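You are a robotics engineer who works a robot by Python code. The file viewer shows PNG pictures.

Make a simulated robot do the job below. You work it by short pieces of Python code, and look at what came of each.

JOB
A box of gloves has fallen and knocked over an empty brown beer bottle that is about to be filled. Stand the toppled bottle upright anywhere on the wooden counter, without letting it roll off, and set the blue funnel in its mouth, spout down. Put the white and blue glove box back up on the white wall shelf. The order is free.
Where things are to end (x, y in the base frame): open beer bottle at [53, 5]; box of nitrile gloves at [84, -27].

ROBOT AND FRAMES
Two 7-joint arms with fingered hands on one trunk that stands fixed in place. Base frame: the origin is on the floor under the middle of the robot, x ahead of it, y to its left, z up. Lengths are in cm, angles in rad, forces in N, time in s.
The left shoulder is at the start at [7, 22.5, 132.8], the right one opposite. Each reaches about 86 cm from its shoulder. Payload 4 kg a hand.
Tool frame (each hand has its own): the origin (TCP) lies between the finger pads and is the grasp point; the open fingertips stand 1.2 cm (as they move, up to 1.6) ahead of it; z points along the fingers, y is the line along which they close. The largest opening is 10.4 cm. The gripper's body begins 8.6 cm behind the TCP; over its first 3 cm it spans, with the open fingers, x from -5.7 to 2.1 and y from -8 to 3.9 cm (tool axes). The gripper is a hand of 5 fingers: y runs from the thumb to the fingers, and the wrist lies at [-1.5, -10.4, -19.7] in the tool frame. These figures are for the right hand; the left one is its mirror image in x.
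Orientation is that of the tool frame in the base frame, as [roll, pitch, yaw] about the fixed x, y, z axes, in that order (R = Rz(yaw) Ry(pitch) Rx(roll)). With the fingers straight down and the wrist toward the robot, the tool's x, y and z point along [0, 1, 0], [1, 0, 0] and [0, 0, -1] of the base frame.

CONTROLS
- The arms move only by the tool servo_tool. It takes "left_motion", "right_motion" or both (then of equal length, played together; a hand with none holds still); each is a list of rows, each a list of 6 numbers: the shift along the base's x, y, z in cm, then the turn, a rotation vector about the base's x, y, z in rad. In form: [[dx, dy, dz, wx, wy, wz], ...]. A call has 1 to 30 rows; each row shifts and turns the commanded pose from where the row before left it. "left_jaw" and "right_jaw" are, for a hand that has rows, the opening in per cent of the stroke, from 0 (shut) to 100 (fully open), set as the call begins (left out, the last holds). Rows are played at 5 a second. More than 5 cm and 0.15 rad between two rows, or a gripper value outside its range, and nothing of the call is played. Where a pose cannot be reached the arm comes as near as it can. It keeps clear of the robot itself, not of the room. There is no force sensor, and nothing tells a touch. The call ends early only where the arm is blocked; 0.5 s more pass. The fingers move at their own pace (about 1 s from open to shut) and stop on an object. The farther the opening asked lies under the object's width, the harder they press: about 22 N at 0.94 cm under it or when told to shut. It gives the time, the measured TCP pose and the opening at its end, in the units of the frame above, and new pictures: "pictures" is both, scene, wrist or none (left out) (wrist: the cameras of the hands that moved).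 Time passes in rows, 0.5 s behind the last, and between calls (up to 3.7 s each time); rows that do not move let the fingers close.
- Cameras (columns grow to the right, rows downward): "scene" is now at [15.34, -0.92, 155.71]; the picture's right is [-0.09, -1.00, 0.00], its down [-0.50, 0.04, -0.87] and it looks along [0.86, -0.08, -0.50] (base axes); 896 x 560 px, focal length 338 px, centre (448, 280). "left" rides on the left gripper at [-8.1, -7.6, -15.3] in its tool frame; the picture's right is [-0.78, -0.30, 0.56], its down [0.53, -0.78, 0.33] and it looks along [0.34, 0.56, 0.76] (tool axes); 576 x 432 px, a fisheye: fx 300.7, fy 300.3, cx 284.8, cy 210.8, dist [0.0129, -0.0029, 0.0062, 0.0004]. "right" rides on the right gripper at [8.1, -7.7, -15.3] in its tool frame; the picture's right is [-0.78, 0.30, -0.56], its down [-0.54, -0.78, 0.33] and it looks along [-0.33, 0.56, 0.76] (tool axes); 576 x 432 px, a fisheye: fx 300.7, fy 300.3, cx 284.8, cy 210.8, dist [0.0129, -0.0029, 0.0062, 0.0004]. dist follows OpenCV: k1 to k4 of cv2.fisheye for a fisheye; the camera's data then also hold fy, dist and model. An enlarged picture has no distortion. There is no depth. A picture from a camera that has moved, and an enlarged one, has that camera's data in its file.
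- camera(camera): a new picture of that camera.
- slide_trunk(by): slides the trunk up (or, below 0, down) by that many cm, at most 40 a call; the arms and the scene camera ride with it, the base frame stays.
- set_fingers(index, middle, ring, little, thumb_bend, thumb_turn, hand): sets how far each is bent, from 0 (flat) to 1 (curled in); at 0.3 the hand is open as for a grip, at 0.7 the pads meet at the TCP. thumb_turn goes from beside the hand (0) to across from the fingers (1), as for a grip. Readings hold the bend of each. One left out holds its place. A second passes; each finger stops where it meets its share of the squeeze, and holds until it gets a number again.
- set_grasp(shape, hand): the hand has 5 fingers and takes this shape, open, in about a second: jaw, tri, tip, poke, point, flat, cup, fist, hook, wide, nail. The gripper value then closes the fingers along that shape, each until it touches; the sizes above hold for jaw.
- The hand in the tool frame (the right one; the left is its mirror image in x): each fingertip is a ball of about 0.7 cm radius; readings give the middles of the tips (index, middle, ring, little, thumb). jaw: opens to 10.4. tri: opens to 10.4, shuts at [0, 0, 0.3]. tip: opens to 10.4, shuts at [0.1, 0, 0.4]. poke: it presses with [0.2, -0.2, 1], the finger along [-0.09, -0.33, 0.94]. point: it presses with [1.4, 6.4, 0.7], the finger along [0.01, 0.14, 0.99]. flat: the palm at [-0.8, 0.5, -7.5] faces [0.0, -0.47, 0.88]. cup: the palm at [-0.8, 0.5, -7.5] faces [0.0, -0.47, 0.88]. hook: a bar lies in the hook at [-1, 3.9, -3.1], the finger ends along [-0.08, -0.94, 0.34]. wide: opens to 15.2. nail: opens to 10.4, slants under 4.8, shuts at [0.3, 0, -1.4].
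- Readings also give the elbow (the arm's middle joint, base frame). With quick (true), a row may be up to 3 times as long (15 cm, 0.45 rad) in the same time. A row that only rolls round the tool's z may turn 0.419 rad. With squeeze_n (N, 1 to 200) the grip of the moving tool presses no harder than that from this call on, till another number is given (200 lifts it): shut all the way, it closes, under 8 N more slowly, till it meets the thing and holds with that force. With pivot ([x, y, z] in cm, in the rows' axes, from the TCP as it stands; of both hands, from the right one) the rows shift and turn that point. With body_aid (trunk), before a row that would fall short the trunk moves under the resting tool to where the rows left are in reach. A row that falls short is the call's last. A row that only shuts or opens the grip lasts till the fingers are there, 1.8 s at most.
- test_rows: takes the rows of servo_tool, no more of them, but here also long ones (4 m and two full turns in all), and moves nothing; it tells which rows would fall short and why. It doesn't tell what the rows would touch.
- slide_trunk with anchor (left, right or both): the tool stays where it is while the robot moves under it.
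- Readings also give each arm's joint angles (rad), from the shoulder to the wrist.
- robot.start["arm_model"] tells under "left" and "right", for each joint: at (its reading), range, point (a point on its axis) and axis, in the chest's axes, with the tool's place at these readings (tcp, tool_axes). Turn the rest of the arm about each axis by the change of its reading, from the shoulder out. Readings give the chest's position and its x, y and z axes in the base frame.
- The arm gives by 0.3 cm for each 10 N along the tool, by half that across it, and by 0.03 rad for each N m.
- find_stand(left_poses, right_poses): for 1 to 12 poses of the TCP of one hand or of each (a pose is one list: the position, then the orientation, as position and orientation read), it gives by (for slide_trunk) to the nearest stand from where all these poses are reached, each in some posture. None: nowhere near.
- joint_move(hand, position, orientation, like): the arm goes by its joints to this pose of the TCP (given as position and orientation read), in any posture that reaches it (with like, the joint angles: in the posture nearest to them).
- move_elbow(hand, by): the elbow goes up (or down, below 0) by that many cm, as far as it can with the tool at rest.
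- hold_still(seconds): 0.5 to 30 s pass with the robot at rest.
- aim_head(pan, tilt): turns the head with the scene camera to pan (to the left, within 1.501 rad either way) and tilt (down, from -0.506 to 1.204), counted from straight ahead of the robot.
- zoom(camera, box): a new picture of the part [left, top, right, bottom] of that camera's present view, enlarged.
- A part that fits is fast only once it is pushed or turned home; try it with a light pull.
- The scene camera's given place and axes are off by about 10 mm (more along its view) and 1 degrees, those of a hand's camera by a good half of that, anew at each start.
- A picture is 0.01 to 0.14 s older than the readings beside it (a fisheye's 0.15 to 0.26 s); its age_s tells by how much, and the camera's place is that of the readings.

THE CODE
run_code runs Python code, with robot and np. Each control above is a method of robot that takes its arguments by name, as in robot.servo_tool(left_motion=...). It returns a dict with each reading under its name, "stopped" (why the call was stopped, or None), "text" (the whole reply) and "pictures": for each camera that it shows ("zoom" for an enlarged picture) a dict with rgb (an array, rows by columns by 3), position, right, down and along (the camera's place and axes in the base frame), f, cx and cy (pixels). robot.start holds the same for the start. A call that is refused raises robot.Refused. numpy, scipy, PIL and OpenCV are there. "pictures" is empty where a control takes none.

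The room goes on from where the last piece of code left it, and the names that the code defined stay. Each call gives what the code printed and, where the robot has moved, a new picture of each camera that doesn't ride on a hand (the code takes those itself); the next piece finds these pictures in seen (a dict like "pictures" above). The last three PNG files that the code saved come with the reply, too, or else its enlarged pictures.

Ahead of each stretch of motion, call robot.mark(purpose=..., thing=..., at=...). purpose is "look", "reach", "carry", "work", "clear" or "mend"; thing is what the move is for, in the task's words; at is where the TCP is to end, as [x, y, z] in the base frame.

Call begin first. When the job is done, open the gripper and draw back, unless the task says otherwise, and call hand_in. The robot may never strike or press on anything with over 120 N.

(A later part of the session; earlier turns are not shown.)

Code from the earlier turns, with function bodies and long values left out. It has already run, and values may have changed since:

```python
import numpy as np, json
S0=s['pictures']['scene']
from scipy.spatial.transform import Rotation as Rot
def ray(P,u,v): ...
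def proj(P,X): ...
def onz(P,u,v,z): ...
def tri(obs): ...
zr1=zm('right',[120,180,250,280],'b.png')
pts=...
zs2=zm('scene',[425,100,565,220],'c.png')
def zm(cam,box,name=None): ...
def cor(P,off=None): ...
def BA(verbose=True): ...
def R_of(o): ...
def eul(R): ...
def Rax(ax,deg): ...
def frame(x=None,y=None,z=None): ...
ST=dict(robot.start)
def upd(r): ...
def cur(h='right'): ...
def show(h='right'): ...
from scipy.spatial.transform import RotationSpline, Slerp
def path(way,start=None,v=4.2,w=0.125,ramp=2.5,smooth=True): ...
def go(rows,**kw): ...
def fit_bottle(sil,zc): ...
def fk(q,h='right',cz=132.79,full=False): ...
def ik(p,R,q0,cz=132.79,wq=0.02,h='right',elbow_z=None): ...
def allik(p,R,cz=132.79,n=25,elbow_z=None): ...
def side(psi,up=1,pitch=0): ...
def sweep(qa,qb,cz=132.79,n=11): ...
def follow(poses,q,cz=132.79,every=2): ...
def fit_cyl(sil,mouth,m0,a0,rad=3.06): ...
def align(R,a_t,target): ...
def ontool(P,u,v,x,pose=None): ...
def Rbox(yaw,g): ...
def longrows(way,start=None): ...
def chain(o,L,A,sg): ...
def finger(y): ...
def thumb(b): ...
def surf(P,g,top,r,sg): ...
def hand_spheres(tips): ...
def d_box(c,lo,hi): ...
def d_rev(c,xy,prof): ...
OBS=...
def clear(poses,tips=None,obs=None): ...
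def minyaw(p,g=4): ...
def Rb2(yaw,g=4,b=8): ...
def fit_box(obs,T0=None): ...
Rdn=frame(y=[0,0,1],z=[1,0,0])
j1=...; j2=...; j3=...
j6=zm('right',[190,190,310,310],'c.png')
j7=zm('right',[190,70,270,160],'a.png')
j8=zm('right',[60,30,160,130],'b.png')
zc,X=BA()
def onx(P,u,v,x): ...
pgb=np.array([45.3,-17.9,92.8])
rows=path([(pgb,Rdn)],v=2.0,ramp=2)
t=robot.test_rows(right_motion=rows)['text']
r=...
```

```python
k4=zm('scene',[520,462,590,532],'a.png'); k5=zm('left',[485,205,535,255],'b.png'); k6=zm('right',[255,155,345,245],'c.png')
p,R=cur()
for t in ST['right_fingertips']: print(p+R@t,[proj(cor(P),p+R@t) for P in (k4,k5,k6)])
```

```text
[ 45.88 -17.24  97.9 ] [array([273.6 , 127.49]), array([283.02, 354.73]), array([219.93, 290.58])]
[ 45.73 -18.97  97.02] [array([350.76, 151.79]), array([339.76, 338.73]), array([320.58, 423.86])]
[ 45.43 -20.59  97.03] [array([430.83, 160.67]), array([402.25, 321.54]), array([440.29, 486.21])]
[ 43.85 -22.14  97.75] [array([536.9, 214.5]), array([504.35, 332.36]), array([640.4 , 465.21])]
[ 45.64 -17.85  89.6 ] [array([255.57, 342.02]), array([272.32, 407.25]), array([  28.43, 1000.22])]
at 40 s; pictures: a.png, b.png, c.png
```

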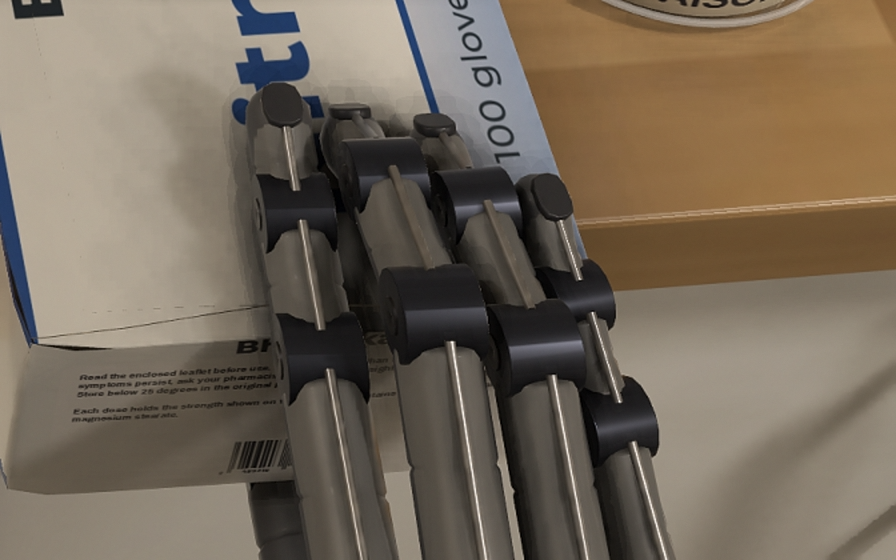

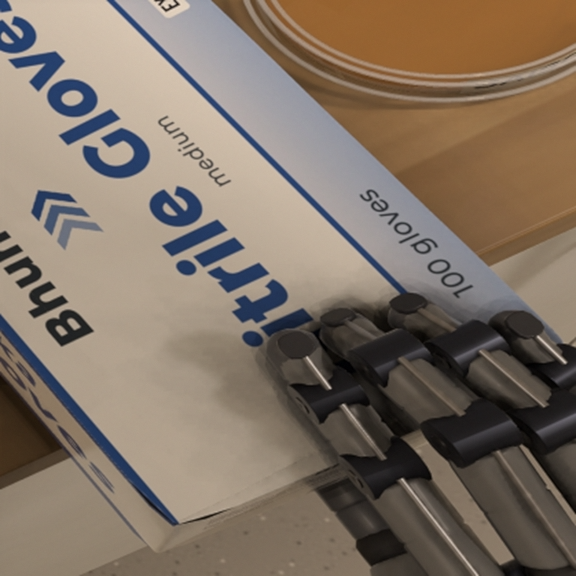

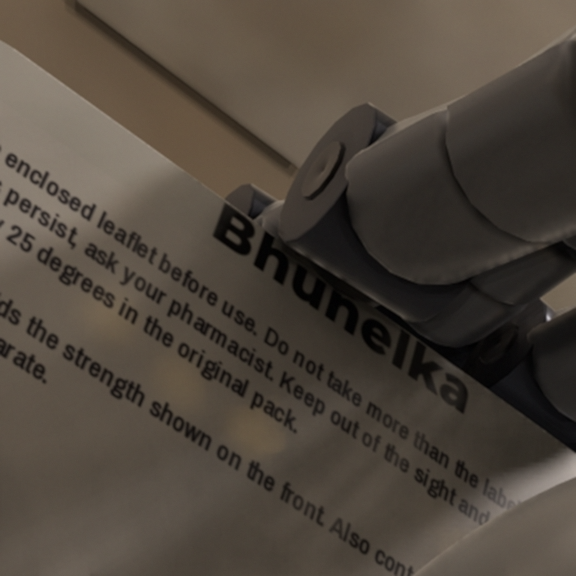

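```python
robot.mark(purpose='carry',thing='box of nitrile gloves',at=[71.2,-27,150.8])
r=go([[0,0,d,0,0,0] for d in (0.3,0.6,0.8,0.7,0.4,0.2)])
l1=zm('scene',[455,380,615,560],'a.png'); l2=zm('left',[440,150,570,300],'b.png'); l3=zm('right',[130,130,420,420],'c.png')
```

```text
t 41.4 stopped None pos [45.32, -17.9, 95.67] ori [1.574, 0.004, 1.566] gap 6.28 
 bend [0.37, 0.45, 0.44, 0.41, 0.53, 1.0] tips [[0.5, 4.84, 0.56], [-1.09, 4.07, 0.4], [-2.71, 4.08, 0.1], [-4.32, 4.68, -1.39], [0.03, -3.35, 0.32]] 
 q [-0.258, 0.222, -0.382, 1.429, 0.442, 1.162, -0.374] elbow [0.4, -29.18, 100.95] chest [0.01, 0.07, 132.88]
at 41 s; pictures: scene, a.png, b.png, c.png
```

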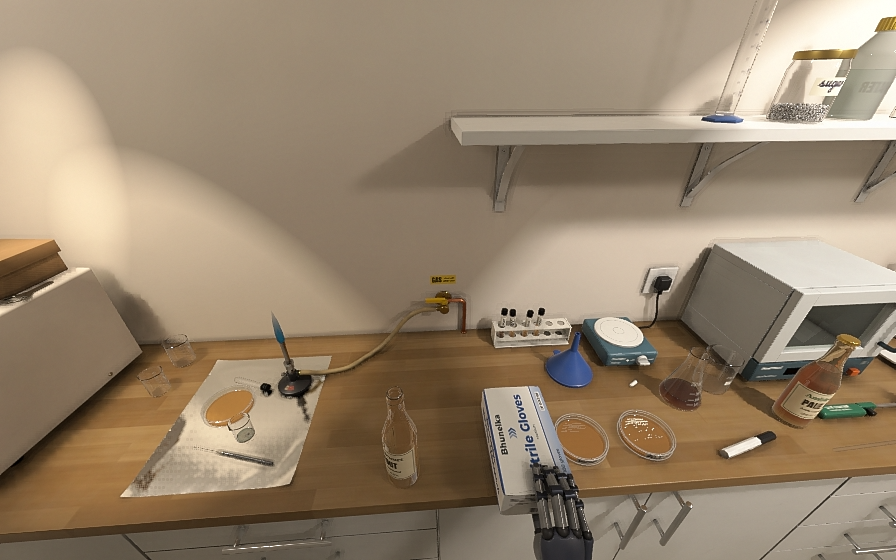

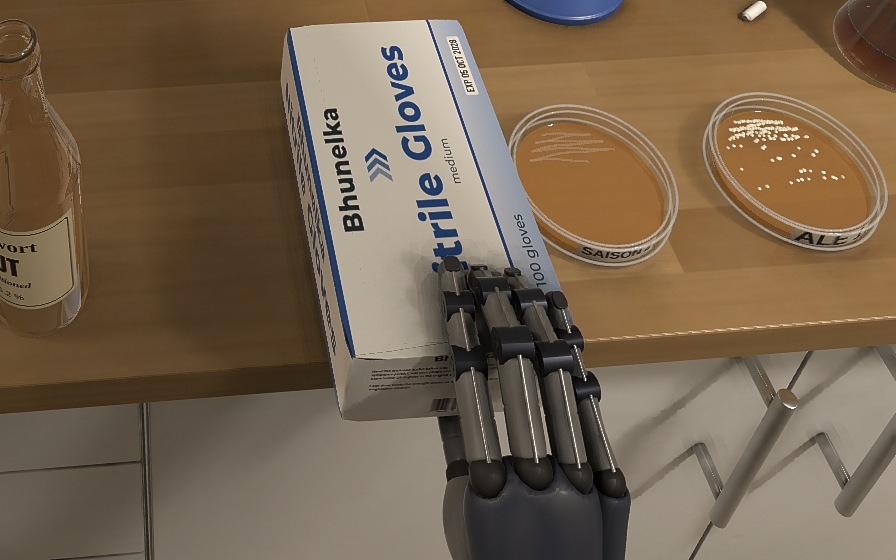

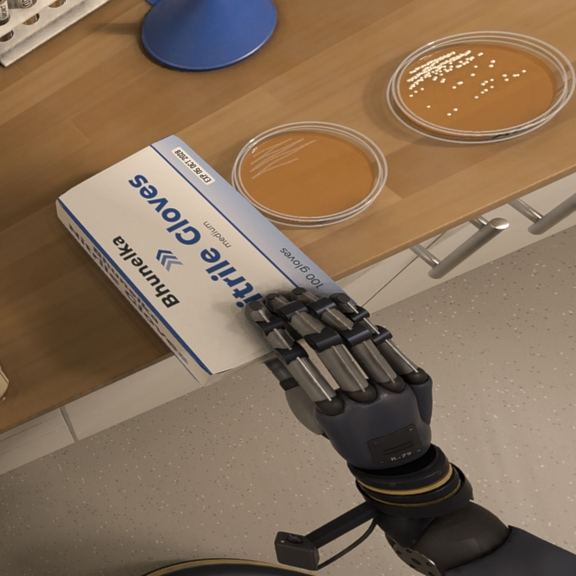

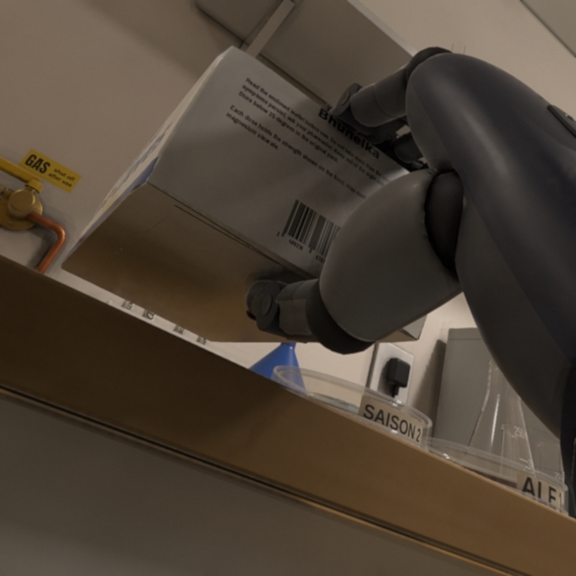

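```python
OBS['shelf']=lambda c:d_box(c,[72.9,-200,145.9],[96,-7,148.1])
p,R=cur()
way=[(np.array([49.5,-21.5,110]),Rdn),(np.array([52,-29,135]),Rdn),(np.array([52.3,-28.5,150.5]),Rdn),(np.array([57,-27.8,153.8]),Rdn),(np.array([68.5,-27.4,153.0]),Rdn)]
rows=path(way,v=3.6,ramp=3.5)
print(len(rows),robot.test_rows(right_motion=rows)['text'])
print(np.array([min(OBS['shelf'](pp+np.array([dx,0,dz_])) for dx in np.linspace(-2.8,18.3,12) for dz_ in np.linspace(-2.8,3.9,5)) for pp,RR in path.poses]).round(1))
clear(path.poses,obs=['shelf','counter','bottle'])
follow(path.poses,np.array(ST['right_joint angles']),every=3)
```

```text
24 every row is in reach
right fingertips at the last pose, as now bent (base frame): [[69.1, -26.9, 157.9], [68.9, -28.5, 157.1], [68.5, -30.1, 157.2], [67.1, -31.7, 157.7], [68.8, -27.3, 149.8]]
[47.3 46.4 44.7 42.1 38.6 35.2 31.8 28.4 25.  21.7 18.4 15.  11.6  8.2
  4.9  2.6  2.5  2.4  1.8  2.8  2.9  2.8  2.5  2.3  2.1]
bottle [19.4 19.5 19.7 20.3 20.7 20.6 20.8 21.4 22.6 24.3 25.3 26.5 27.9 29.4
 30.9 32.8 34.8 37.  38.9 39.  38.1 37.3 36.8 36.5 36.4]
counter [ 1.9  2.5  4.   6.2  9.2 12.2 15.  17.2 19.2 21.4 23.9 26.6 29.6 32.7
 36.  39.3 42.7 46.1 49.  50.1 49.7 49.2 48.8 48.6 48.4]
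shelf [52.  51.2 49.5 46.9 43.6 40.3 37.2 34.2 31.4 28.8 26.4 24.1 22.2 20.7
 19.7 19.4 19.5 19.6 18.7 15.8 12.4  8.8  6.2  4.4  3.6]
0 [ 45.32 -17.9   95.67] [-0.26  0.22 -0.38  1.42  0.44  1.17 -0.37] e 0.0 elb [  0.56 -28.98 101.03] wr [ 25.56 -19.34  85.3 ]
3 [ 47.06 -19.07 100.59] [-0.28  0.26 -0.34  1.61  0.48  1.01 -0.41] e 0.0 elb [  0.03 -30.28 101.43] wr [ 27.31 -20.53  90.2 ]
6 [ 49.6  -21.68 110.64] [-0.28  0.3  -0.21  1.93  0.59  0.69 -0.47] e 0.0 elb [  0.05 -31.71 101.82] wr [ 29.88 -23.18 100.2 ]
9 [ 50.94 -25.38 120.59] [-0.23  0.28 -0.01  2.17  0.72  0.34 -0.52] e 0.0 elb [  1.76 -31.48 101.41] wr [ 31.22 -26.88 110.15]
12 [ 51.81 -28.6  130.74] [-0.01  0.14  0.23  2.33  0.75 -0.14 -0.49] e 0.0 elb [  8.58 -27.51 100.16] wr [ 32.09 -30.09 120.3 ]
15 [ 52.11 -28.91 141.41] [ 0.38  0.02  0.32  2.41  0.54 -0.63 -0.34] e 0.0 elb [ 20.96 -23.73 102.87] wr [ 32.38 -30.41 130.97]
18 [ 53.08 -28.31 151.85] [ 0.79  0.02  0.28  2.34  0.35 -0.95 -0.23] e 0.0 elb [ 31.83 -23.59 111.02] wr [ 33.35 -29.81 141.42]
21 [ 63.19 -27.49 153.65] [ 0.91  0.    0.21  1.98  0.31 -0.71 -0.3 ] e 0.0 elb [ 34.28 -22.95 114.16] wr [ 43.47 -28.98 143.22]
24 [ 68.5 -27.4 153. ] [ 0.95  0.02  0.18  1.78  0.35 -0.55 -0.33] e 0.0 elb [ 34.98 -23.51 115.25] wr [ 48.78 -28.89 142.56]
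at 41 s; pictures: scene
```

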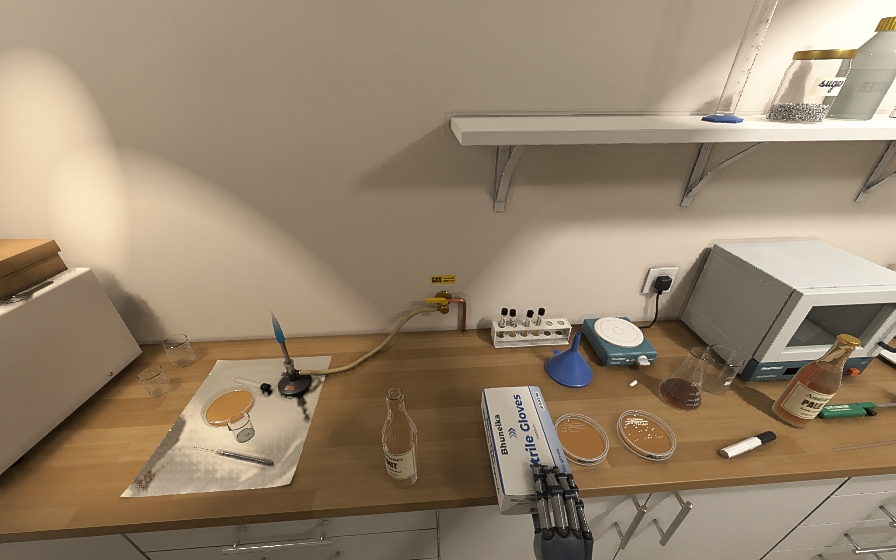

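```python
way=[(np.array([49.5,-21.5,110]),Rdn),(np.array([51.4,-29.5,135]),Rdn),(np.array([51.6,-29,151.3]),Rdn),(np.array([56.5,-28,155.2]),Rdn),(np.array([69,-27.4,153.0]),Rdn)]
rows=path(way,v=3.5,ramp=3.5)
t=robot.test_rows(right_motion=rows)['text']; print(len(rows),t)
print(np.array([min(OBS['shelf'](pp+np.array([dx,0,dz_])) for dx in np.linspace(-2.8,18.3,12) for dz_ in np.linspace(-2.8,3.9,5)) for pp,RR in path.poses]).round(1))
if t.startswith('every'):
    robot.mark(purpose='carry',thing='box of nitrile gloves',at=[71.2,-27.4,150.8])
    r=go(rows)
    m1=zm('scene',[490,50,660,190],'a.png'); m2=zm('left',[330,0,520,120],'b.png'); m3=zm('right',[130,130,420,420],'c.png')
```

```text
26 every row is in reach
right fingertips at the last pose, as now bent (base frame): [[69.6, -26.9, 157.9], [69.4, -28.5, 157.2], [69.0, -30.1, 157.3], [67.6, -31.7, 157.7], [69.3, -27.3, 149.8]]
[47.3 46.4 44.8 42.4 39.1 35.8 32.6 29.4 26.2 23.1 20.  16.9 13.7 10.5
  7.4  4.5  3.1  3.1  3.1  3.   3.6  4.3  4.2  3.7  3.   2.4  2.1]
t 47.8 stopped None pos [68.96, -27.39, 153.17] ori [1.564, -0.002, 1.575] gap 6.31 
 bend [0.36, 0.44, 0.44, 0.41, 0.53, 1.0] tips [[0.6, 4.84, 0.57], [-1.09, 4.07, 0.4], [-2.68, 4.28, 0.02], [-4.23, 4.68, -1.42], [0.03, -3.35, 0.32]] 
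 q [0.942, 0.225, -0.003, 1.761, 0.136, -0.476, 0.099] elbow [34.17, -29.54, 115.18] chest [0.04, 0.04, 132.86]
at 48 s; pictures: scene, a.png, b.png, c.png
```

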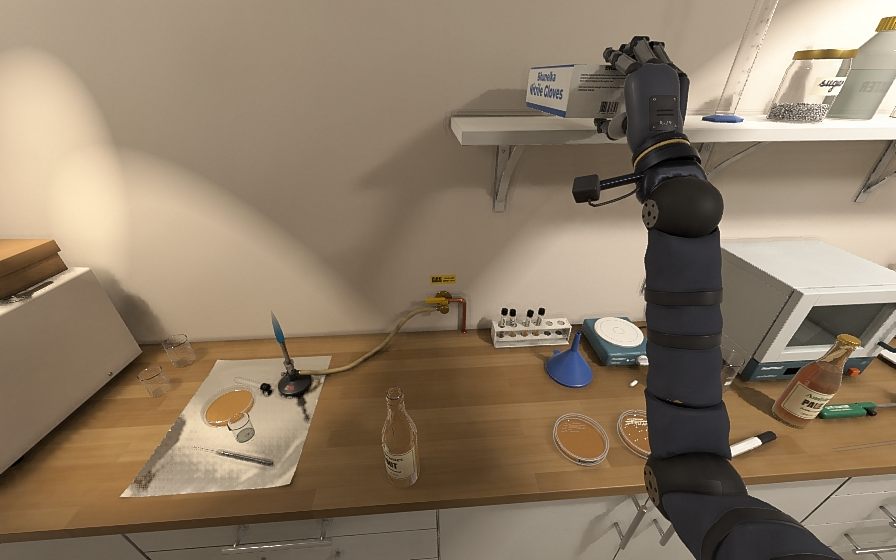

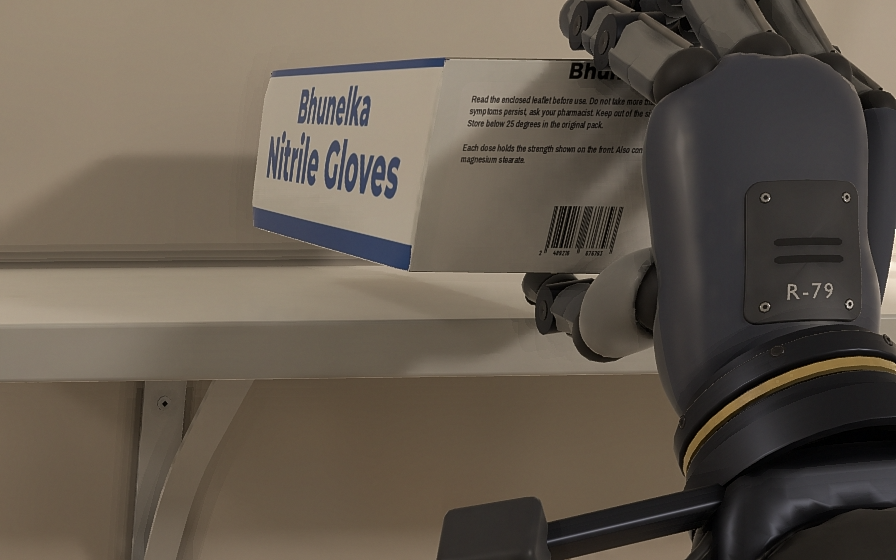

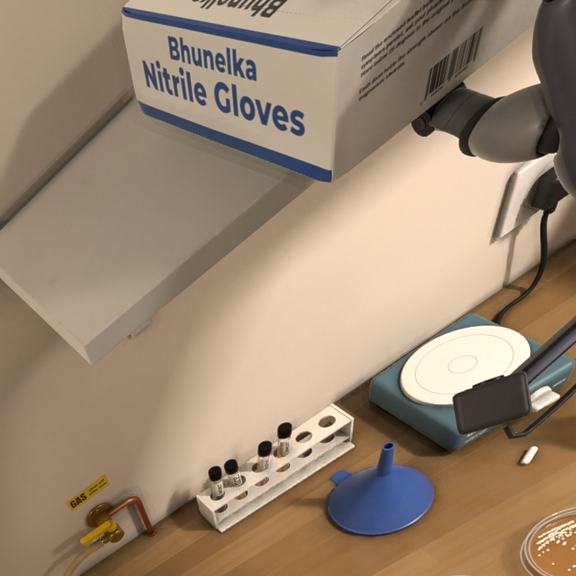

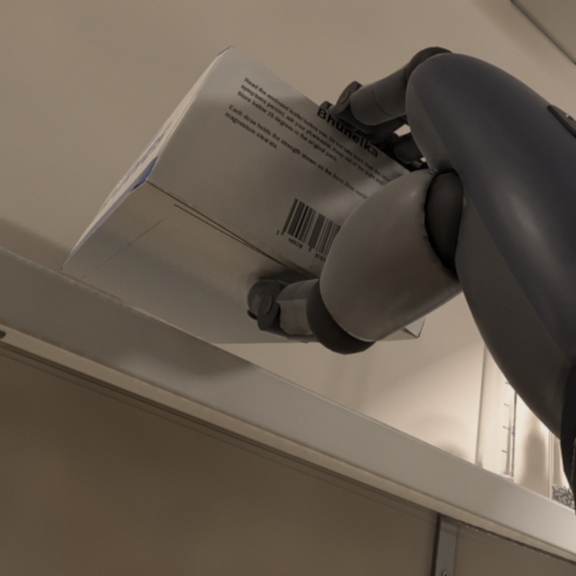

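```python
for k,o in dict(nbl=[(m1,410,271),(m2,332,182),(m3,146,181)],fbl=[(m1,253,227),(m2,140,112),(m3,62,269)],ntl=[(m1,445,58),(m2,338,50),(m3,230,46)],ftl=[(m1,271,72),(m2,122,8)]).items():
    print(k,*tri([(cor(P),u,v) for P,u,v in o]))
def edge_y(obs):
    A=[];b=[]
    for P,u,v in obs:
        o,d=ray(cor(P),u,v); n=np.cross(d,[0,1,0]); n/=np.linalg.norm(n); A.append([n[0],n[2]]); b.append(n@o)
    x=np.linalg.lstsq(np.array(A),np.array(b),rcond=None)[0]; return x,np.array(A)@x-b
print('front top',edge_y([(m1,400,319),(m3,250,364),(m3,120,300),(m2,280,180)]))
print('front bottom',edge_y([(m1,400,377),(m3,250,425),(m3,120,368),(m2,280,211)]))
print('right bottom near',onx(m3,419,338,66.2))
```

```text
nbl [ 66.42 -20.97 150.54] [0.06, 0.25, 0.21]
fbl [ 87.03 -20.99 150.66] [0.21, 0.23, 0.2]
ntl [ 66.48 -21.04 156.78] [0.05, 0.25, 0.2]
ftl [ 87.63 -21.47 156.83] [0.19, 0.19]
front top (array([ 72.77, 148.14]), array([ 0.01,  0.09, -0.1 , -0.  ]))
front bottom (array([ 72.81, 146.03]), array([ 0.08,  0.06, -0.11, -0.03]))
right bottom near [ 66.2  -31.95 150.18]
at 48 s; pictures: none, as the robot has not moved
```

```python
pt=np.array([71.05,-27.5,150.55])
rows=path([(np.array([70.9,-27.5,151.8]),Rdn),(pt,Rdn)],v=0.8,ramp=2)
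clear(path.poses,obs=['shelf'])
robot.mark(purpose='carry',thing='box of nitrile gloves',at=pt.tolist())
r=go(rows)
n1=zm('scene',[490,50,660,190],'a.png'); n2=zm('left',[330,0,520,120],'b.png'); n3=zm('right',[130,130,420,420],'c.png')
```

```text
shelf [3.2 2.9 2.4 1.7 1.1 0.8 0.7 0.7]
t 49.6 stopped None pos [70.77, -27.45, 150.9] ori [1.569, 0.003, 1.568] gap 6.37 
 bend [0.35, 0.44, 0.44, 0.41, 0.53, 1.0] tips [[0.48, 4.96, 0.54], [-1.17, 4.02, 0.51], [-2.68, 4.28, 0.02], [-4.32, 4.61, -1.37], [-0.16, -3.38, 0.37]] 
 q [0.915, 0.215, -0.007, 1.698, 0.122, -0.393, 0.093] elbow [33.96, -29.63, 114.86] chest [-0.03, 0.11, 132.87]
at 50 s; pictures: scene, a.png, b.png, c.png
```

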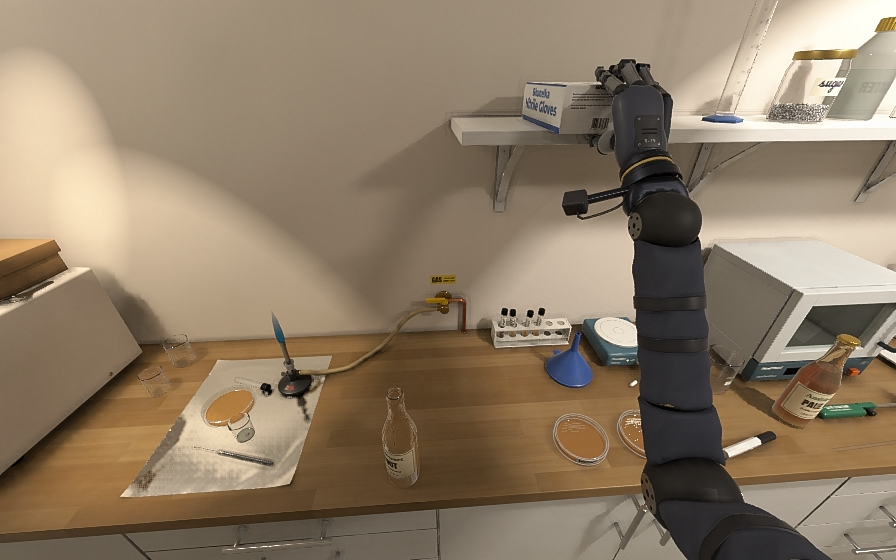

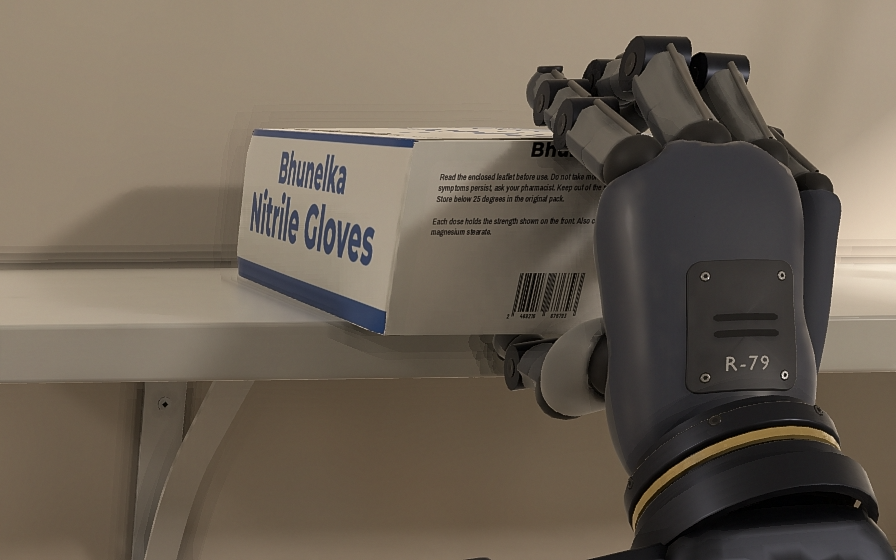

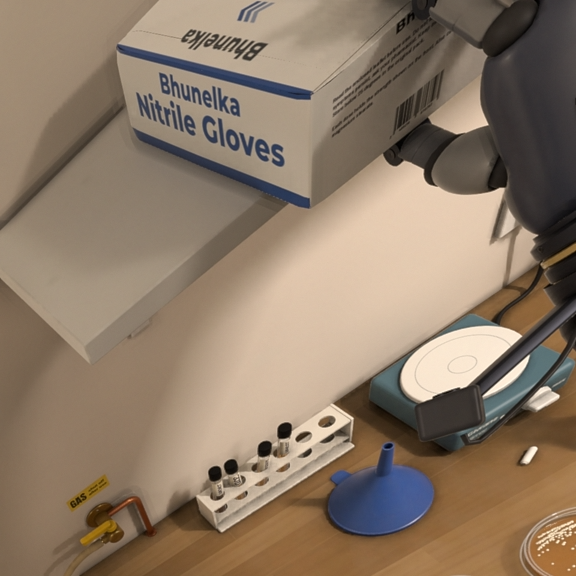

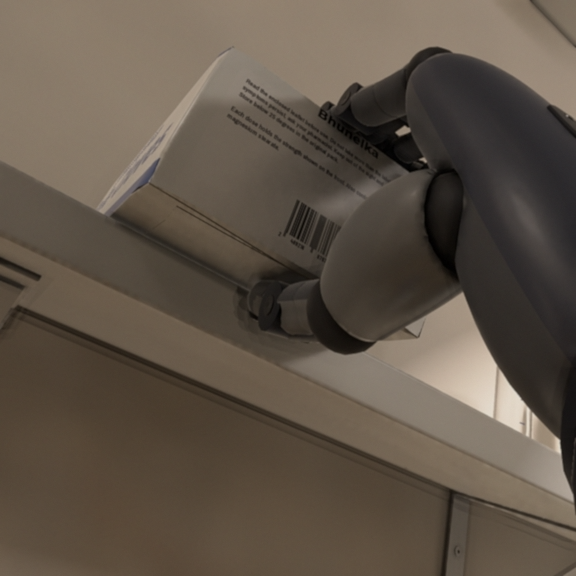

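```python
robot.mark(purpose='work',thing='box of nitrile gloves',at=[71.9,-26.5,151.2])
pc=pt+[-0.1,0,0.45]
rows=[[-0.1,0,0.45,0,0,0],[0]*6,[0]*6]+path([(np.array([66.2,-26.5,151.2]),Rdn)],start=(pc,Rdn),v=1.8,ramp=1.5)
r=go(rows,right_jaw=85)
o1=zm('scene',[490,50,660,190],'a.png'); o2=zm('left',[330,0,520,120],'b.png'); o3=zm('right',[130,130,420,420],'c.png')
```

```text
t 52.1 stopped None pos [66.33, -26.43, 151.16] ori [1.575, -0.002, 1.567] gap 8.67 
 bend [0.36, 0.36, 0.36, 0.37, 0.37, 0.98] tips [[0.58, 5.16, 0.45], [-1.09, 5.05, 0.4], [-2.81, 5.19, -0.04], [-4.18, 5.06, -1.65], [-0.03, -5.2, 0.29]] 
 q [0.853, 0.197, 0.014, 1.895, 0.101, -0.534, 0.103] elbow [32.39, -28.69, 112.89] chest [-0.02, 0.07, 132.86]
at 52 s; pictures: scene, a.png, b.png, c.png
```

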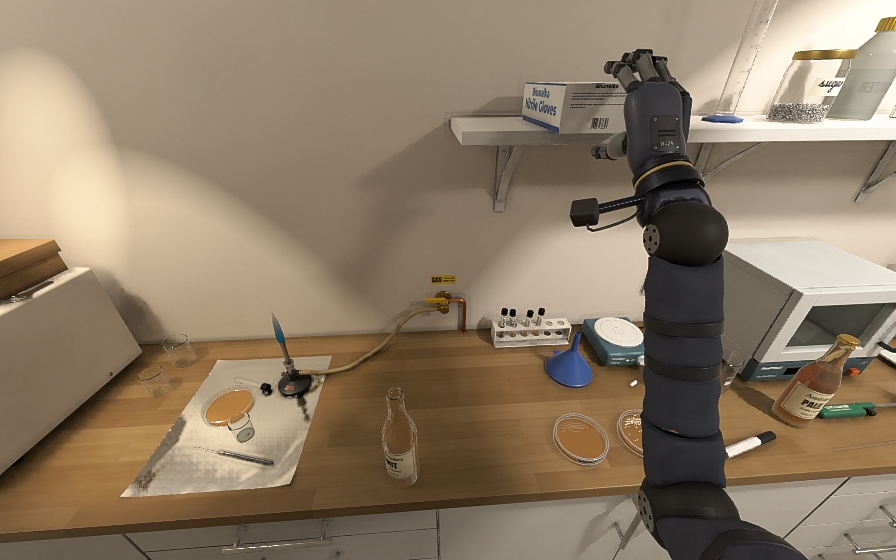

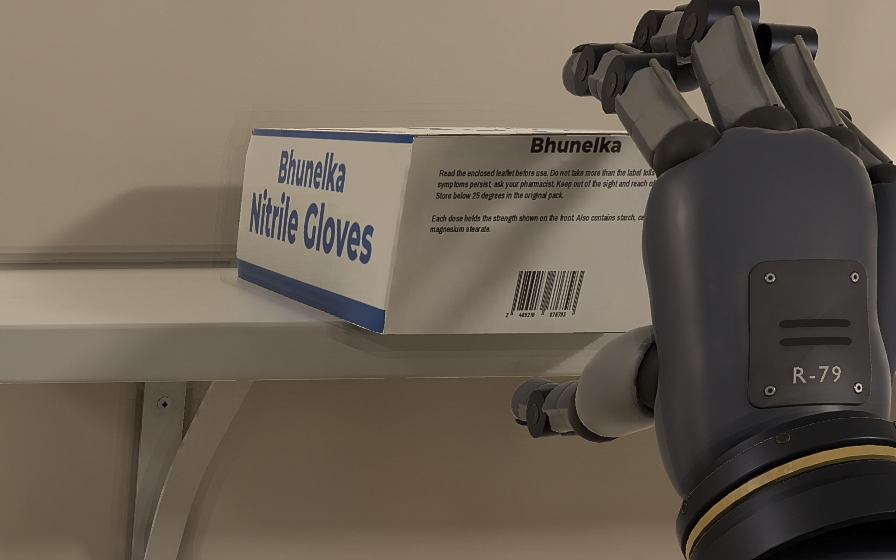

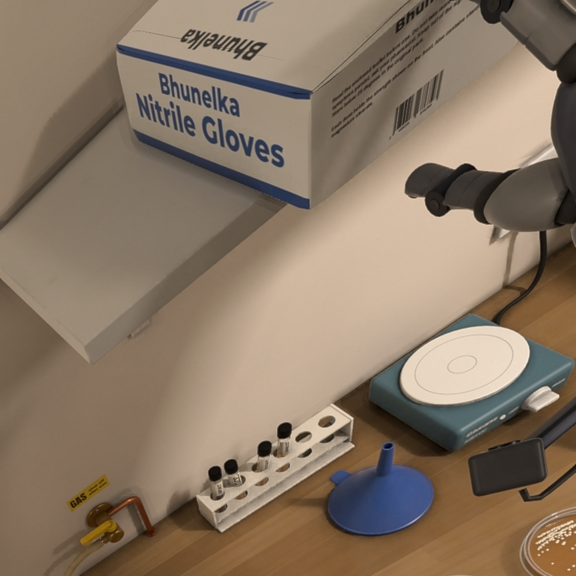

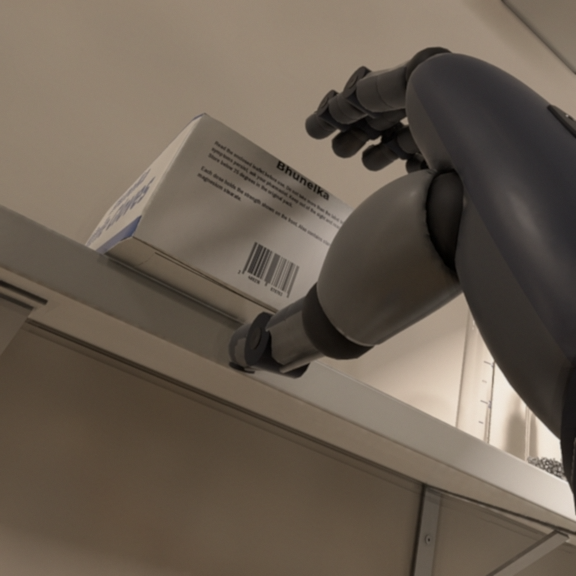

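```python
for k,o in dict(nbl=[(o1,384,333),(o2,310,208),(o3,132,236)],fbl=[(o1,238,277),(o2,137,139)],ntl=[(o1,413,137),(o2,312,93),(o3,205,114)]).items():
    print(k,*tri([(cor(P),u,v) for P,u,v in o]))
pc=np.array([66.2,-26.5,151.2])
rows=[[0]*6]*3+path([(np.array([71.8,-26.5,151.2]),Rdn)],start=(pc,Rdn),v=0.9,ramp=2)
r=go(rows,right_jaw=12)
o4=zm('scene',[490,50,660,190],'a.png'); o5=zm('left',[330,0,520,120],'b.png'); o6=zm('right',[130,130,420,420],'c.png')
```

```text
nbl [ 68.54 -21.2  148.22] [0.03, 0.24, 0.21]
fbl [ 89.29 -21.31 148.14] [0.15, 0.15]
ntl [ 68.52 -21.24 154.52] [0.12, 0.26, 0.15]
t 56.1 stopped None pos [71.8, -26.44, 151.19] ori [1.575, -0.002, 1.566] gap 1.36 
 bend [0.65, 0.65, 0.65, 0.65, 0.64, 1.0] tips [[0.52, 1.3, 0.35], [-1.16, 1.26, 0.34], [-2.78, 1.3, 0.14], [-4.29, 1.63, -1.2], [0.02, -1.39, 0.28]] 
 q [0.939, 0.209, -0.042, 1.665, 0.047, -0.384, 0.168] elbow [34.18, -29.16, 115.5] chest [-0.09, -0.23, 132.87]
at 56 s; pictures: scene, a.png, b.png, c.png
```

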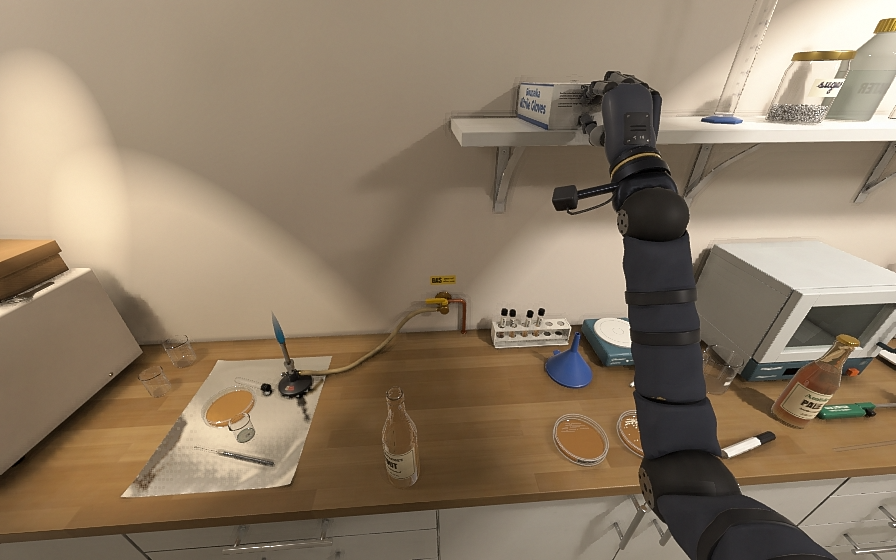

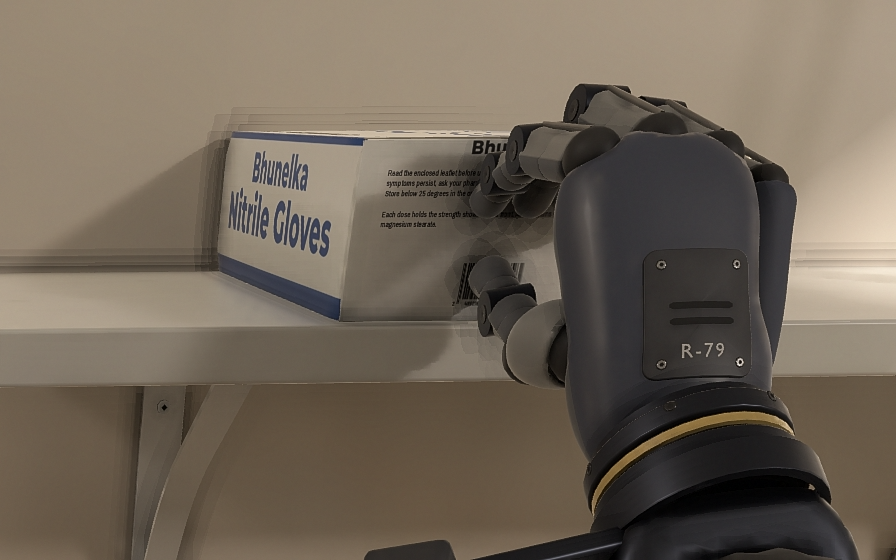

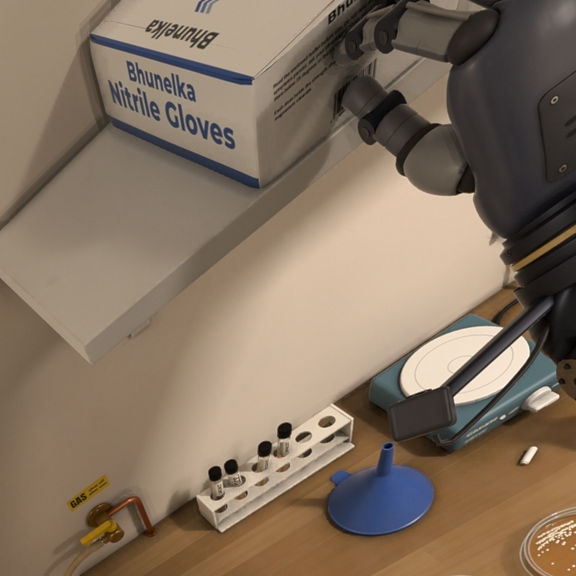

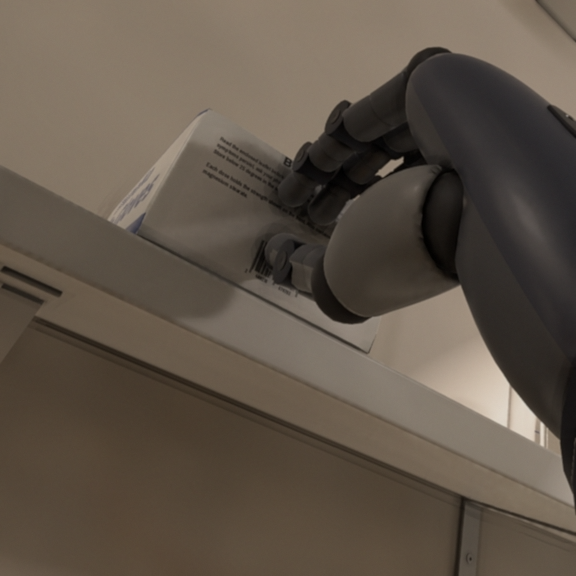

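```python
for k,o in dict(nbl=[(o4,339,321),(o5,260,188),(o6,136,233)],fbl=[(o4,219,270),(o5,111,124)]).items():
    print(k,*tri([(cor(P),u,v) for P,u,v in o]))
u1=zm('scene',[535,325,605,395],'a.png'); u2=zm('left',[470,100,525,155],'b.png'); u3=zm('scene',[378,378,418,418],'c.png')
```

```text
nbl [ 73.31 -21.05 148.26] [0.07, 0.24, 0.26]
fbl [ 94.59 -21.64 148.12] [0.07, 0.07]
at 56 s; pictures: a.png, b.png, c.png
```

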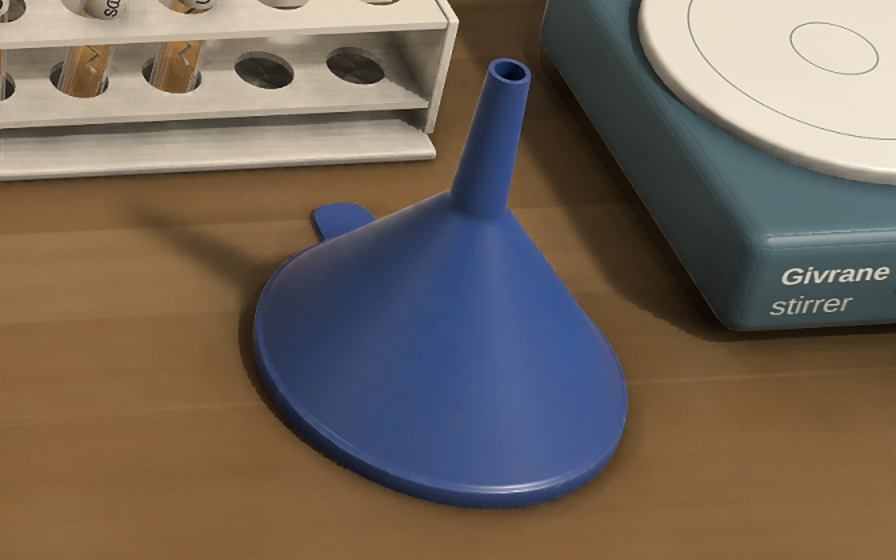

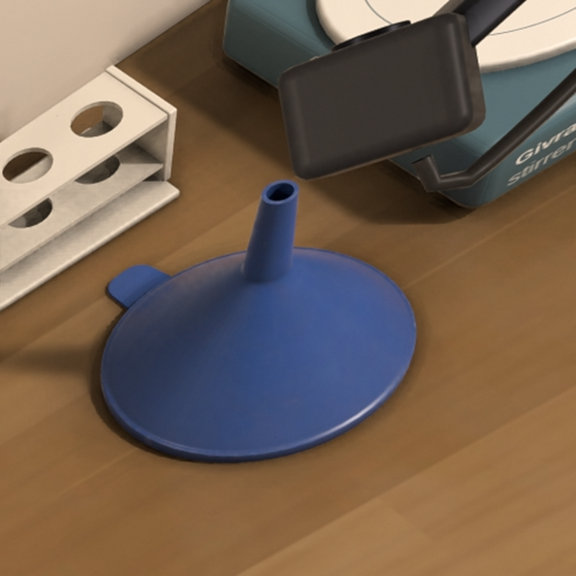

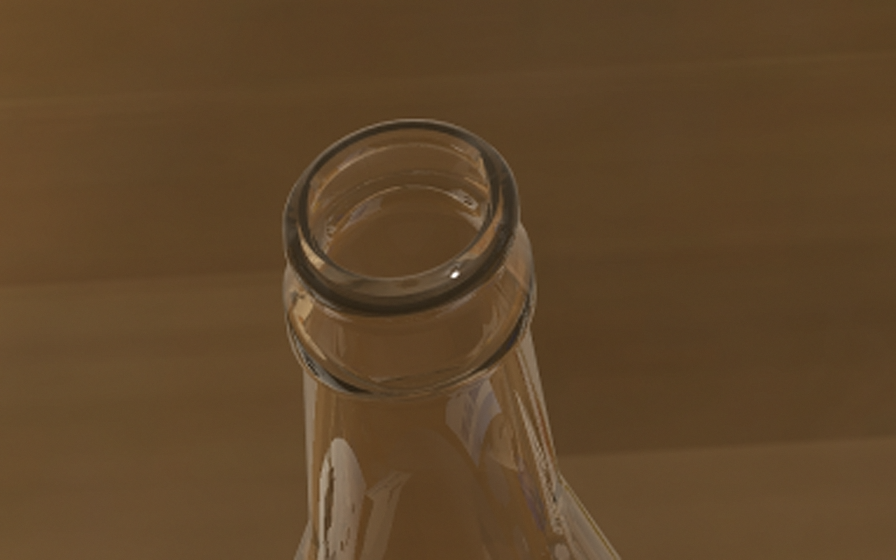

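```python
ft,e=tri([(cor(u1),509,70),(cor(u2),280,191),(cor(zr1),552,221)]); print('tip',ft,e)
def near_axis(P,u,v,xy):
    o,d=ray(cor(P),u,v); t=-((o[:2]-xy)@d[:2])/(d[:2]@d[:2]); q=o+t*d; return round(float(np.linalg.norm(q[:2]-xy)),2),round(float(q[2]),2)
print('tip r',[np.linalg.norm(onz(cor(u1),u,v,ft[2])[:2]-ft[:2]).round(2) for u,v in [(488,69),(531,72),(509,57),(510,83)]],[np.linalg.norm(onz(cor(u2),u,v,ft[2])[:2]-ft[:2]).round(2) for u,v in [(262,195),(299,188)]])
print('junction',near_axis(u1,451,191,ft[:2]),near_axis(u1,510,207,ft[:2]),near_axis(u2,245,268,ft[:2]),near_axis(u2,293,255,ft[:2]))
print('rim',[np.linalg.norm(onz(cor(u1),u,v,90.0)[:2]-ft[:2]).round(2) for u,v in [(253,345),(627,410),(500,508),(330,455)]],[np.linalg.norm(onz(cor(u2),u,v,90.2)[:2]-ft[:2]).round(2) for u,v in [(101,385),(416,335),(210,461)]])
mz=X['mouth3'][2]
I=[onz(cor(u3),u,v,mz) for u,v in [(308,215),(492,190),(410,130),(388,279)]]; print('inner',I,np.linalg.norm(I[0]-I[1]),np.linalg.norm(I[2]-I[3]))
print('stirrer corner',onz(cor(u1),733,330,90),onz(cor(u1),545,60,90),near_axis(u1,765,245,onz(cor(u1),733,330,90)[:2]))
print('dishes',onz(cor(S0),580,438,91),onz(cor(S0),646,434,91),'flask',onz(cor(S0),681,396,90))
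p,R=cur(); qn=np.array(ST['right_joint angles'])
for psi in (20,30,40):
    Rf=side(psi); pf=np.array([ft[0],ft[1],99.3])-0.3*Rf[:,2]; pre=pf-6.5*Rf[:,2]+[0,0,2]
    sl=Slerp([0,1],Rot.from_matrix([Rdn,Rf]))
    way=[(p+[-5,0,0],Rdn),(np.array([62,-30,140]),sl(0.2).as_matrix()),(np.array([63,-37,115]),sl(0.8).as_matrix()),(pre,Rf),(pf,Rf)]
    rows=path(way,v=4.5,w=0.14); print(psi,len(rows),robot.test_rows(right_motion=rows)['text'].split('\n')[0])
    follow(path.poses,qn,every=6)
```

```text
tip [ 76.2  -36.45 102.65] [0.05, 0.16, 0.11]
tip r [np.float64(0.66), np.float64(0.61), np.float64(0.55), np.float64(0.7)] [np.float64(0.56), np.float64(0.67)]
junction (0.77, 97.45) (0.98, 97.51) (0.73, 97.71) (0.84, 98.41)
rim [np.float64(5.68), np.float64(5.92), np.float64(5.65), np.float64(5.57)] [np.float64(5.72), np.float64(5.85), np.float64(5.51)]
inner [array([ 52.62,   6.02, 112.82]), array([ 52.82,   3.97, 112.82]), array([ 53.76,   4.95, 112.82]), array([ 51.66,   5.06, 112.82])] 2.060231065047604 2.1023095216655165
stirrer corner [ 77.24 -47.    90.  ] [ 91.08 -46.48  90.  ] (0.11, 93.84)
dishes [ 56.88 -31.3   91.  ] [ 56.76 -45.53  91.  ] flask [ 66.44 -60.32  90.  ]
20 19 every row is in reach
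0 [ 71.8  -26.44 151.19] [ 0.94  0.21 -0.04  1.66  0.05 -0.39  0.17] e 0.0 elb [ 34.26 -29.24 115.39] wr [ 52.03 -27.82 140.83]
6 [ 62.01 -30.67 137.79] [ 0.46  0.05  0.21  2.09  0.1  -0.44  0.33] e 0.0 elb [ 23.3  -24.47 104.11] wr [ 41.62 -29.69 128.65]
12 [ 62.82 -36.56 117.36] [ 0.22 -0.13  0.45  1.88  0.4  -0.32  0.64] e 0.0 elb [ 16.07 -19.12 101.19] wr [ 41.15 -33.11 113.02]
18 [ 74.64 -37.12  99.49] [0.44 0.16 0.12 0.97 0.74 0.17 0.93] e 0.0 elb [ 22.71 -28.03 104.25] wr [ 52.54 -34.06  98.  ]
19 [ 75.92 -36.55  99.3 ] [0.49 0.16 0.09 0.89 0.73 0.21 0.95] e 0.0 elb [ 24.1  -28.07 105.07] wr [ 53.81 -33.48  97.81]
30 19 every row is in reach
0 [ 71.8  -26.44 151.19] [ 0.94  0.21 -0.04  1.66  0.05 -0.39  0.17] e 0.0 elb [ 34.26 -29.24 115.39] wr [ 52.03 -27.82 140.83]
6 [ 62.01 -30.73 137.57] [ 0.46  0.1   0.21  2.09  0.16 -0.48  0.35] e 0.0 elb [ 23.17 -26.18 104.21] wr [ 41.35 -30.6  129.01]
12 [ 62.83 -36.45 117.29] [ 0.19  0.03  0.4   1.87  0.58 -0.39  0.65] e 0.0 elb [ 14.92 -24.42 100.77] wr [ 40.78 -35.96 113.53]
18 [ 74.79 -37.43  99.5 ] [ 0.5   0.46 -0.37  0.9   0.97  0.27  1.21] e 0.0 elb [ 22.95 -36.49 107.46] wr [ 52.49 -38.25  98.01]
19 [ 75.94 -36.6   99.3 ] [ 0.55  0.44 -0.41  0.83  0.95  0.3   1.23] e 0.0 elb [ 24.32 -35.71 107.95] wr [ 53.64 -37.41  97.81]
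40 19 every row is in reach
0 [ 71.8  -26.44 151.19] [ 0.94  0.21 -0.04  1.66  0.05 -0.39  0.17] e 0.0 elb [ 34.26 -29.24 115.39] wr [ 52.03 -27.82 140.83]
6 [ 62.01 -30.8  137.28] [ 0.45  0.15  0.21  2.09  0.23 -0.52  0.36] e 0.0 elb [ 22.97 -27.98 104.39] wr [ 41.12 -31.58 129.34]
12 [ 62.83 -36.39 117.21] [ 0.16  0.21  0.35  1.84  0.8  -0.42  0.62] e 0.0 elb [ 13.92 -29.97 101.35] wr [ 40.83 -38.91 114.04]
18 [ 74.99 -37.71  99.51] [ 0.59  0.17  0.49  0.74  1.8  -0.57 -0.44] e 0.0 elb [ 26.54 -29.15 106.99] wr [ 53.17 -42.39  98.01]
19 [ 75.97 -36.64  99.3 ] [ 0.63  0.16  0.51  0.68  1.82 -0.57 -0.5 ] e 0.0 elb [ 27.54 -28.67 107.66] wr [ 54.15 -41.32  97.8 ]
at 56 s; pictures: scene
```

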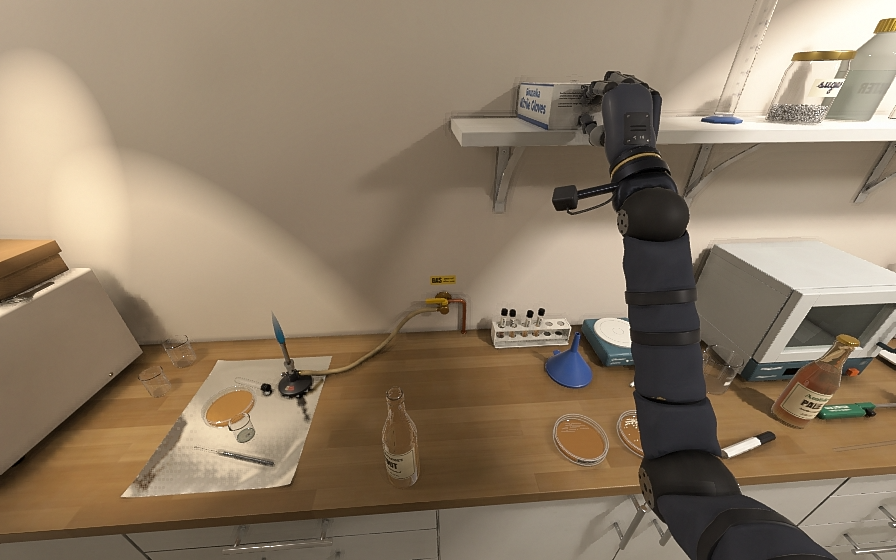

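```python
OBS.pop('box',None)
FA=np.array([76.2,-36.45])
OBS['funnel']=lambda c:d_rev(c,FA,[(90,5.75),(90.6,5.75),(97.7,0.86),(102.65,0.62)])
OBS['stirrer']=lambda c:d_box(c,[76.8,-61,90],[92,-46.3,95.5])
OBS['dish']=lambda c:min(d_rev(c,[56.9,-31.3],[(90,5.3),(92.1,5.3)]),d_rev(c,[56.8,-45.5],[(90,5.3),(92.1,5.3)]))
OBS['flask']=lambda c:d_rev(c,[66.4,-60.3],[(90,4.5),(101,1.8),(105,1.8)])
OBS['rack']=lambda c:d_box(c,[86.2,-40.6,90],[92,-19,101])
OBS['shelfbox']=lambda c:d_box(c,[73,-33,148],[94.5,-21,154.7])
jaw_tips=[[0.6,5.9,0.3],[-1.1,5.9,0.4],[-2.8,6,0],[-4.3,5.7,-1.9],[0,-6,0.2]]
psi=25
Rf=side(psi); pf=np.array([*FA,99.25])-0.35*Rf[:,2]; pre=pf-5.5*Rf[:,2]+[0,0,1.2]
sl=Slerp([0,1],Rot.from_matrix([Rdn,Rf]))
way=[(p+[-5,0,0],Rdn),(np.array([62.5,-30,140]),sl(0.2).as_matrix()),(np.array([64,-37,114]),sl(0.82).as_matrix()),(pre,Rf)]
rows_down=path(way,v=4.4,w=0.14); print(len(rows_down),robot.test_rows(right_motion=rows_down)['text'].split('\n')[0])
P1=path.poses; path([(pf,Rf)],start=(pre,Rf),v=1.5)
clear(P1+path.poses,tips=jaw_tips,obs=['shelf','shelfbox','funnel','stirrer','dish','flask','rack'])
def flip_way(psi0,psi1,p0,p1,n=6,lift=6):
    W=[(p0+[0,0,3.0],side(psi0))]
    for s_ in np.linspace(0,1,n+1)[1:]:
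        ps_=psi0+(psi1-psi0)*s_; Rr=side(ps_); Rr=Rr@Rax([0,0,1],-180*s_)
        q=p0+(p1-p0)*s_; q[2]=p0[2]+3+(p1[2]-p0[2]-3)*np.sin(min(1,s_*1.15)*np.pi/2)
        W.append((q,Rr))
    return W
for psi1 in (5,20,35):
    W=flip_way(psi,psi1,pf,np.array([52.6,5.0,120.0]))
    print(W[3][1][:,0])
    rows=path(way+[(pf,Rf)]+W+[(np.array([52.6,5,114.5]),W[-1][1])],v=8,w=0.27,ramp=1)
    print(psi1,len(rows),robot.test_rows(right_motion=rows)['text'].split('\n')[0])
```

```text
17 every row is in reach
shelf [ 0.4  1.7  4.5  7.9  8.5  8.7  9.2 10.8 13.4 16.5 19.9 23.7 27.7 32.
 36.1 38.3 39.2 39.7 39.7 39.6 39.4 39.1 38.9 38.8 38.7]
funnel [41.5 42.2 43.6 42.1 38.8 35.3 32.1 29.3 26.6 24.1 21.8 19.5 16.1 12.7
  9.7  7.4  6.3  5.4  5.4  5.1  4.5  3.5  2.7  2.2  2. ]
stirrer [50.7 51.3 52.7 52.1 48.7 45.2 42.1 39.3 36.6 34.1 29.9 25.6 21.4 17.2
 12.6  8.   5.   3.6  3.6  3.4  3.   2.8  2.7  2.8  2.8]
dish [44.6 44.6 44.7 43.2 39.9 36.4 33.4 30.6 28.  25.5 23.  20.6 17.8 13.7
  9.7  6.1  3.7  2.5  2.5  2.3  2.2  2.3  1.9  1.6  1.5]
flask [45.  45.4 46.3 46.1 43.9 41.5 38.4 35.1 31.5 27.5 23.3 19.5 16.2 13.7
 12.3 11.2 10.5 10.2 10.2 10.5 10.9 11.7 12.4 12.9 13.1]
rack [45.6 46.1 47.1 46.4 43.8 40.9 38.2 35.8 33.6 31.7 29.8 27.1 23.9 20.9
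 17.7 14.6 12.9 12.1 12.1 11.7 10.8  9.4  8.1  7.2  6.8]
shelfbox [ 1.7  2.5  4.9  7.   8.2  8.9 10.1 12.4 15.4 18.9 22.8 26.8 31.  35.4
 38.9 40.2 41.3 41.9 41.9 41.8 41.6 41.3 41.  40.8 40.8]
[-0.26  0.97  0.  ]
5 23 every row is in reach
[-0.38  0.92  0.  ]
20 23 every row is in reach
[-0.5   0.87  0.  ]
35 23 every row is in reach
at 56 s; pictures: scene
```

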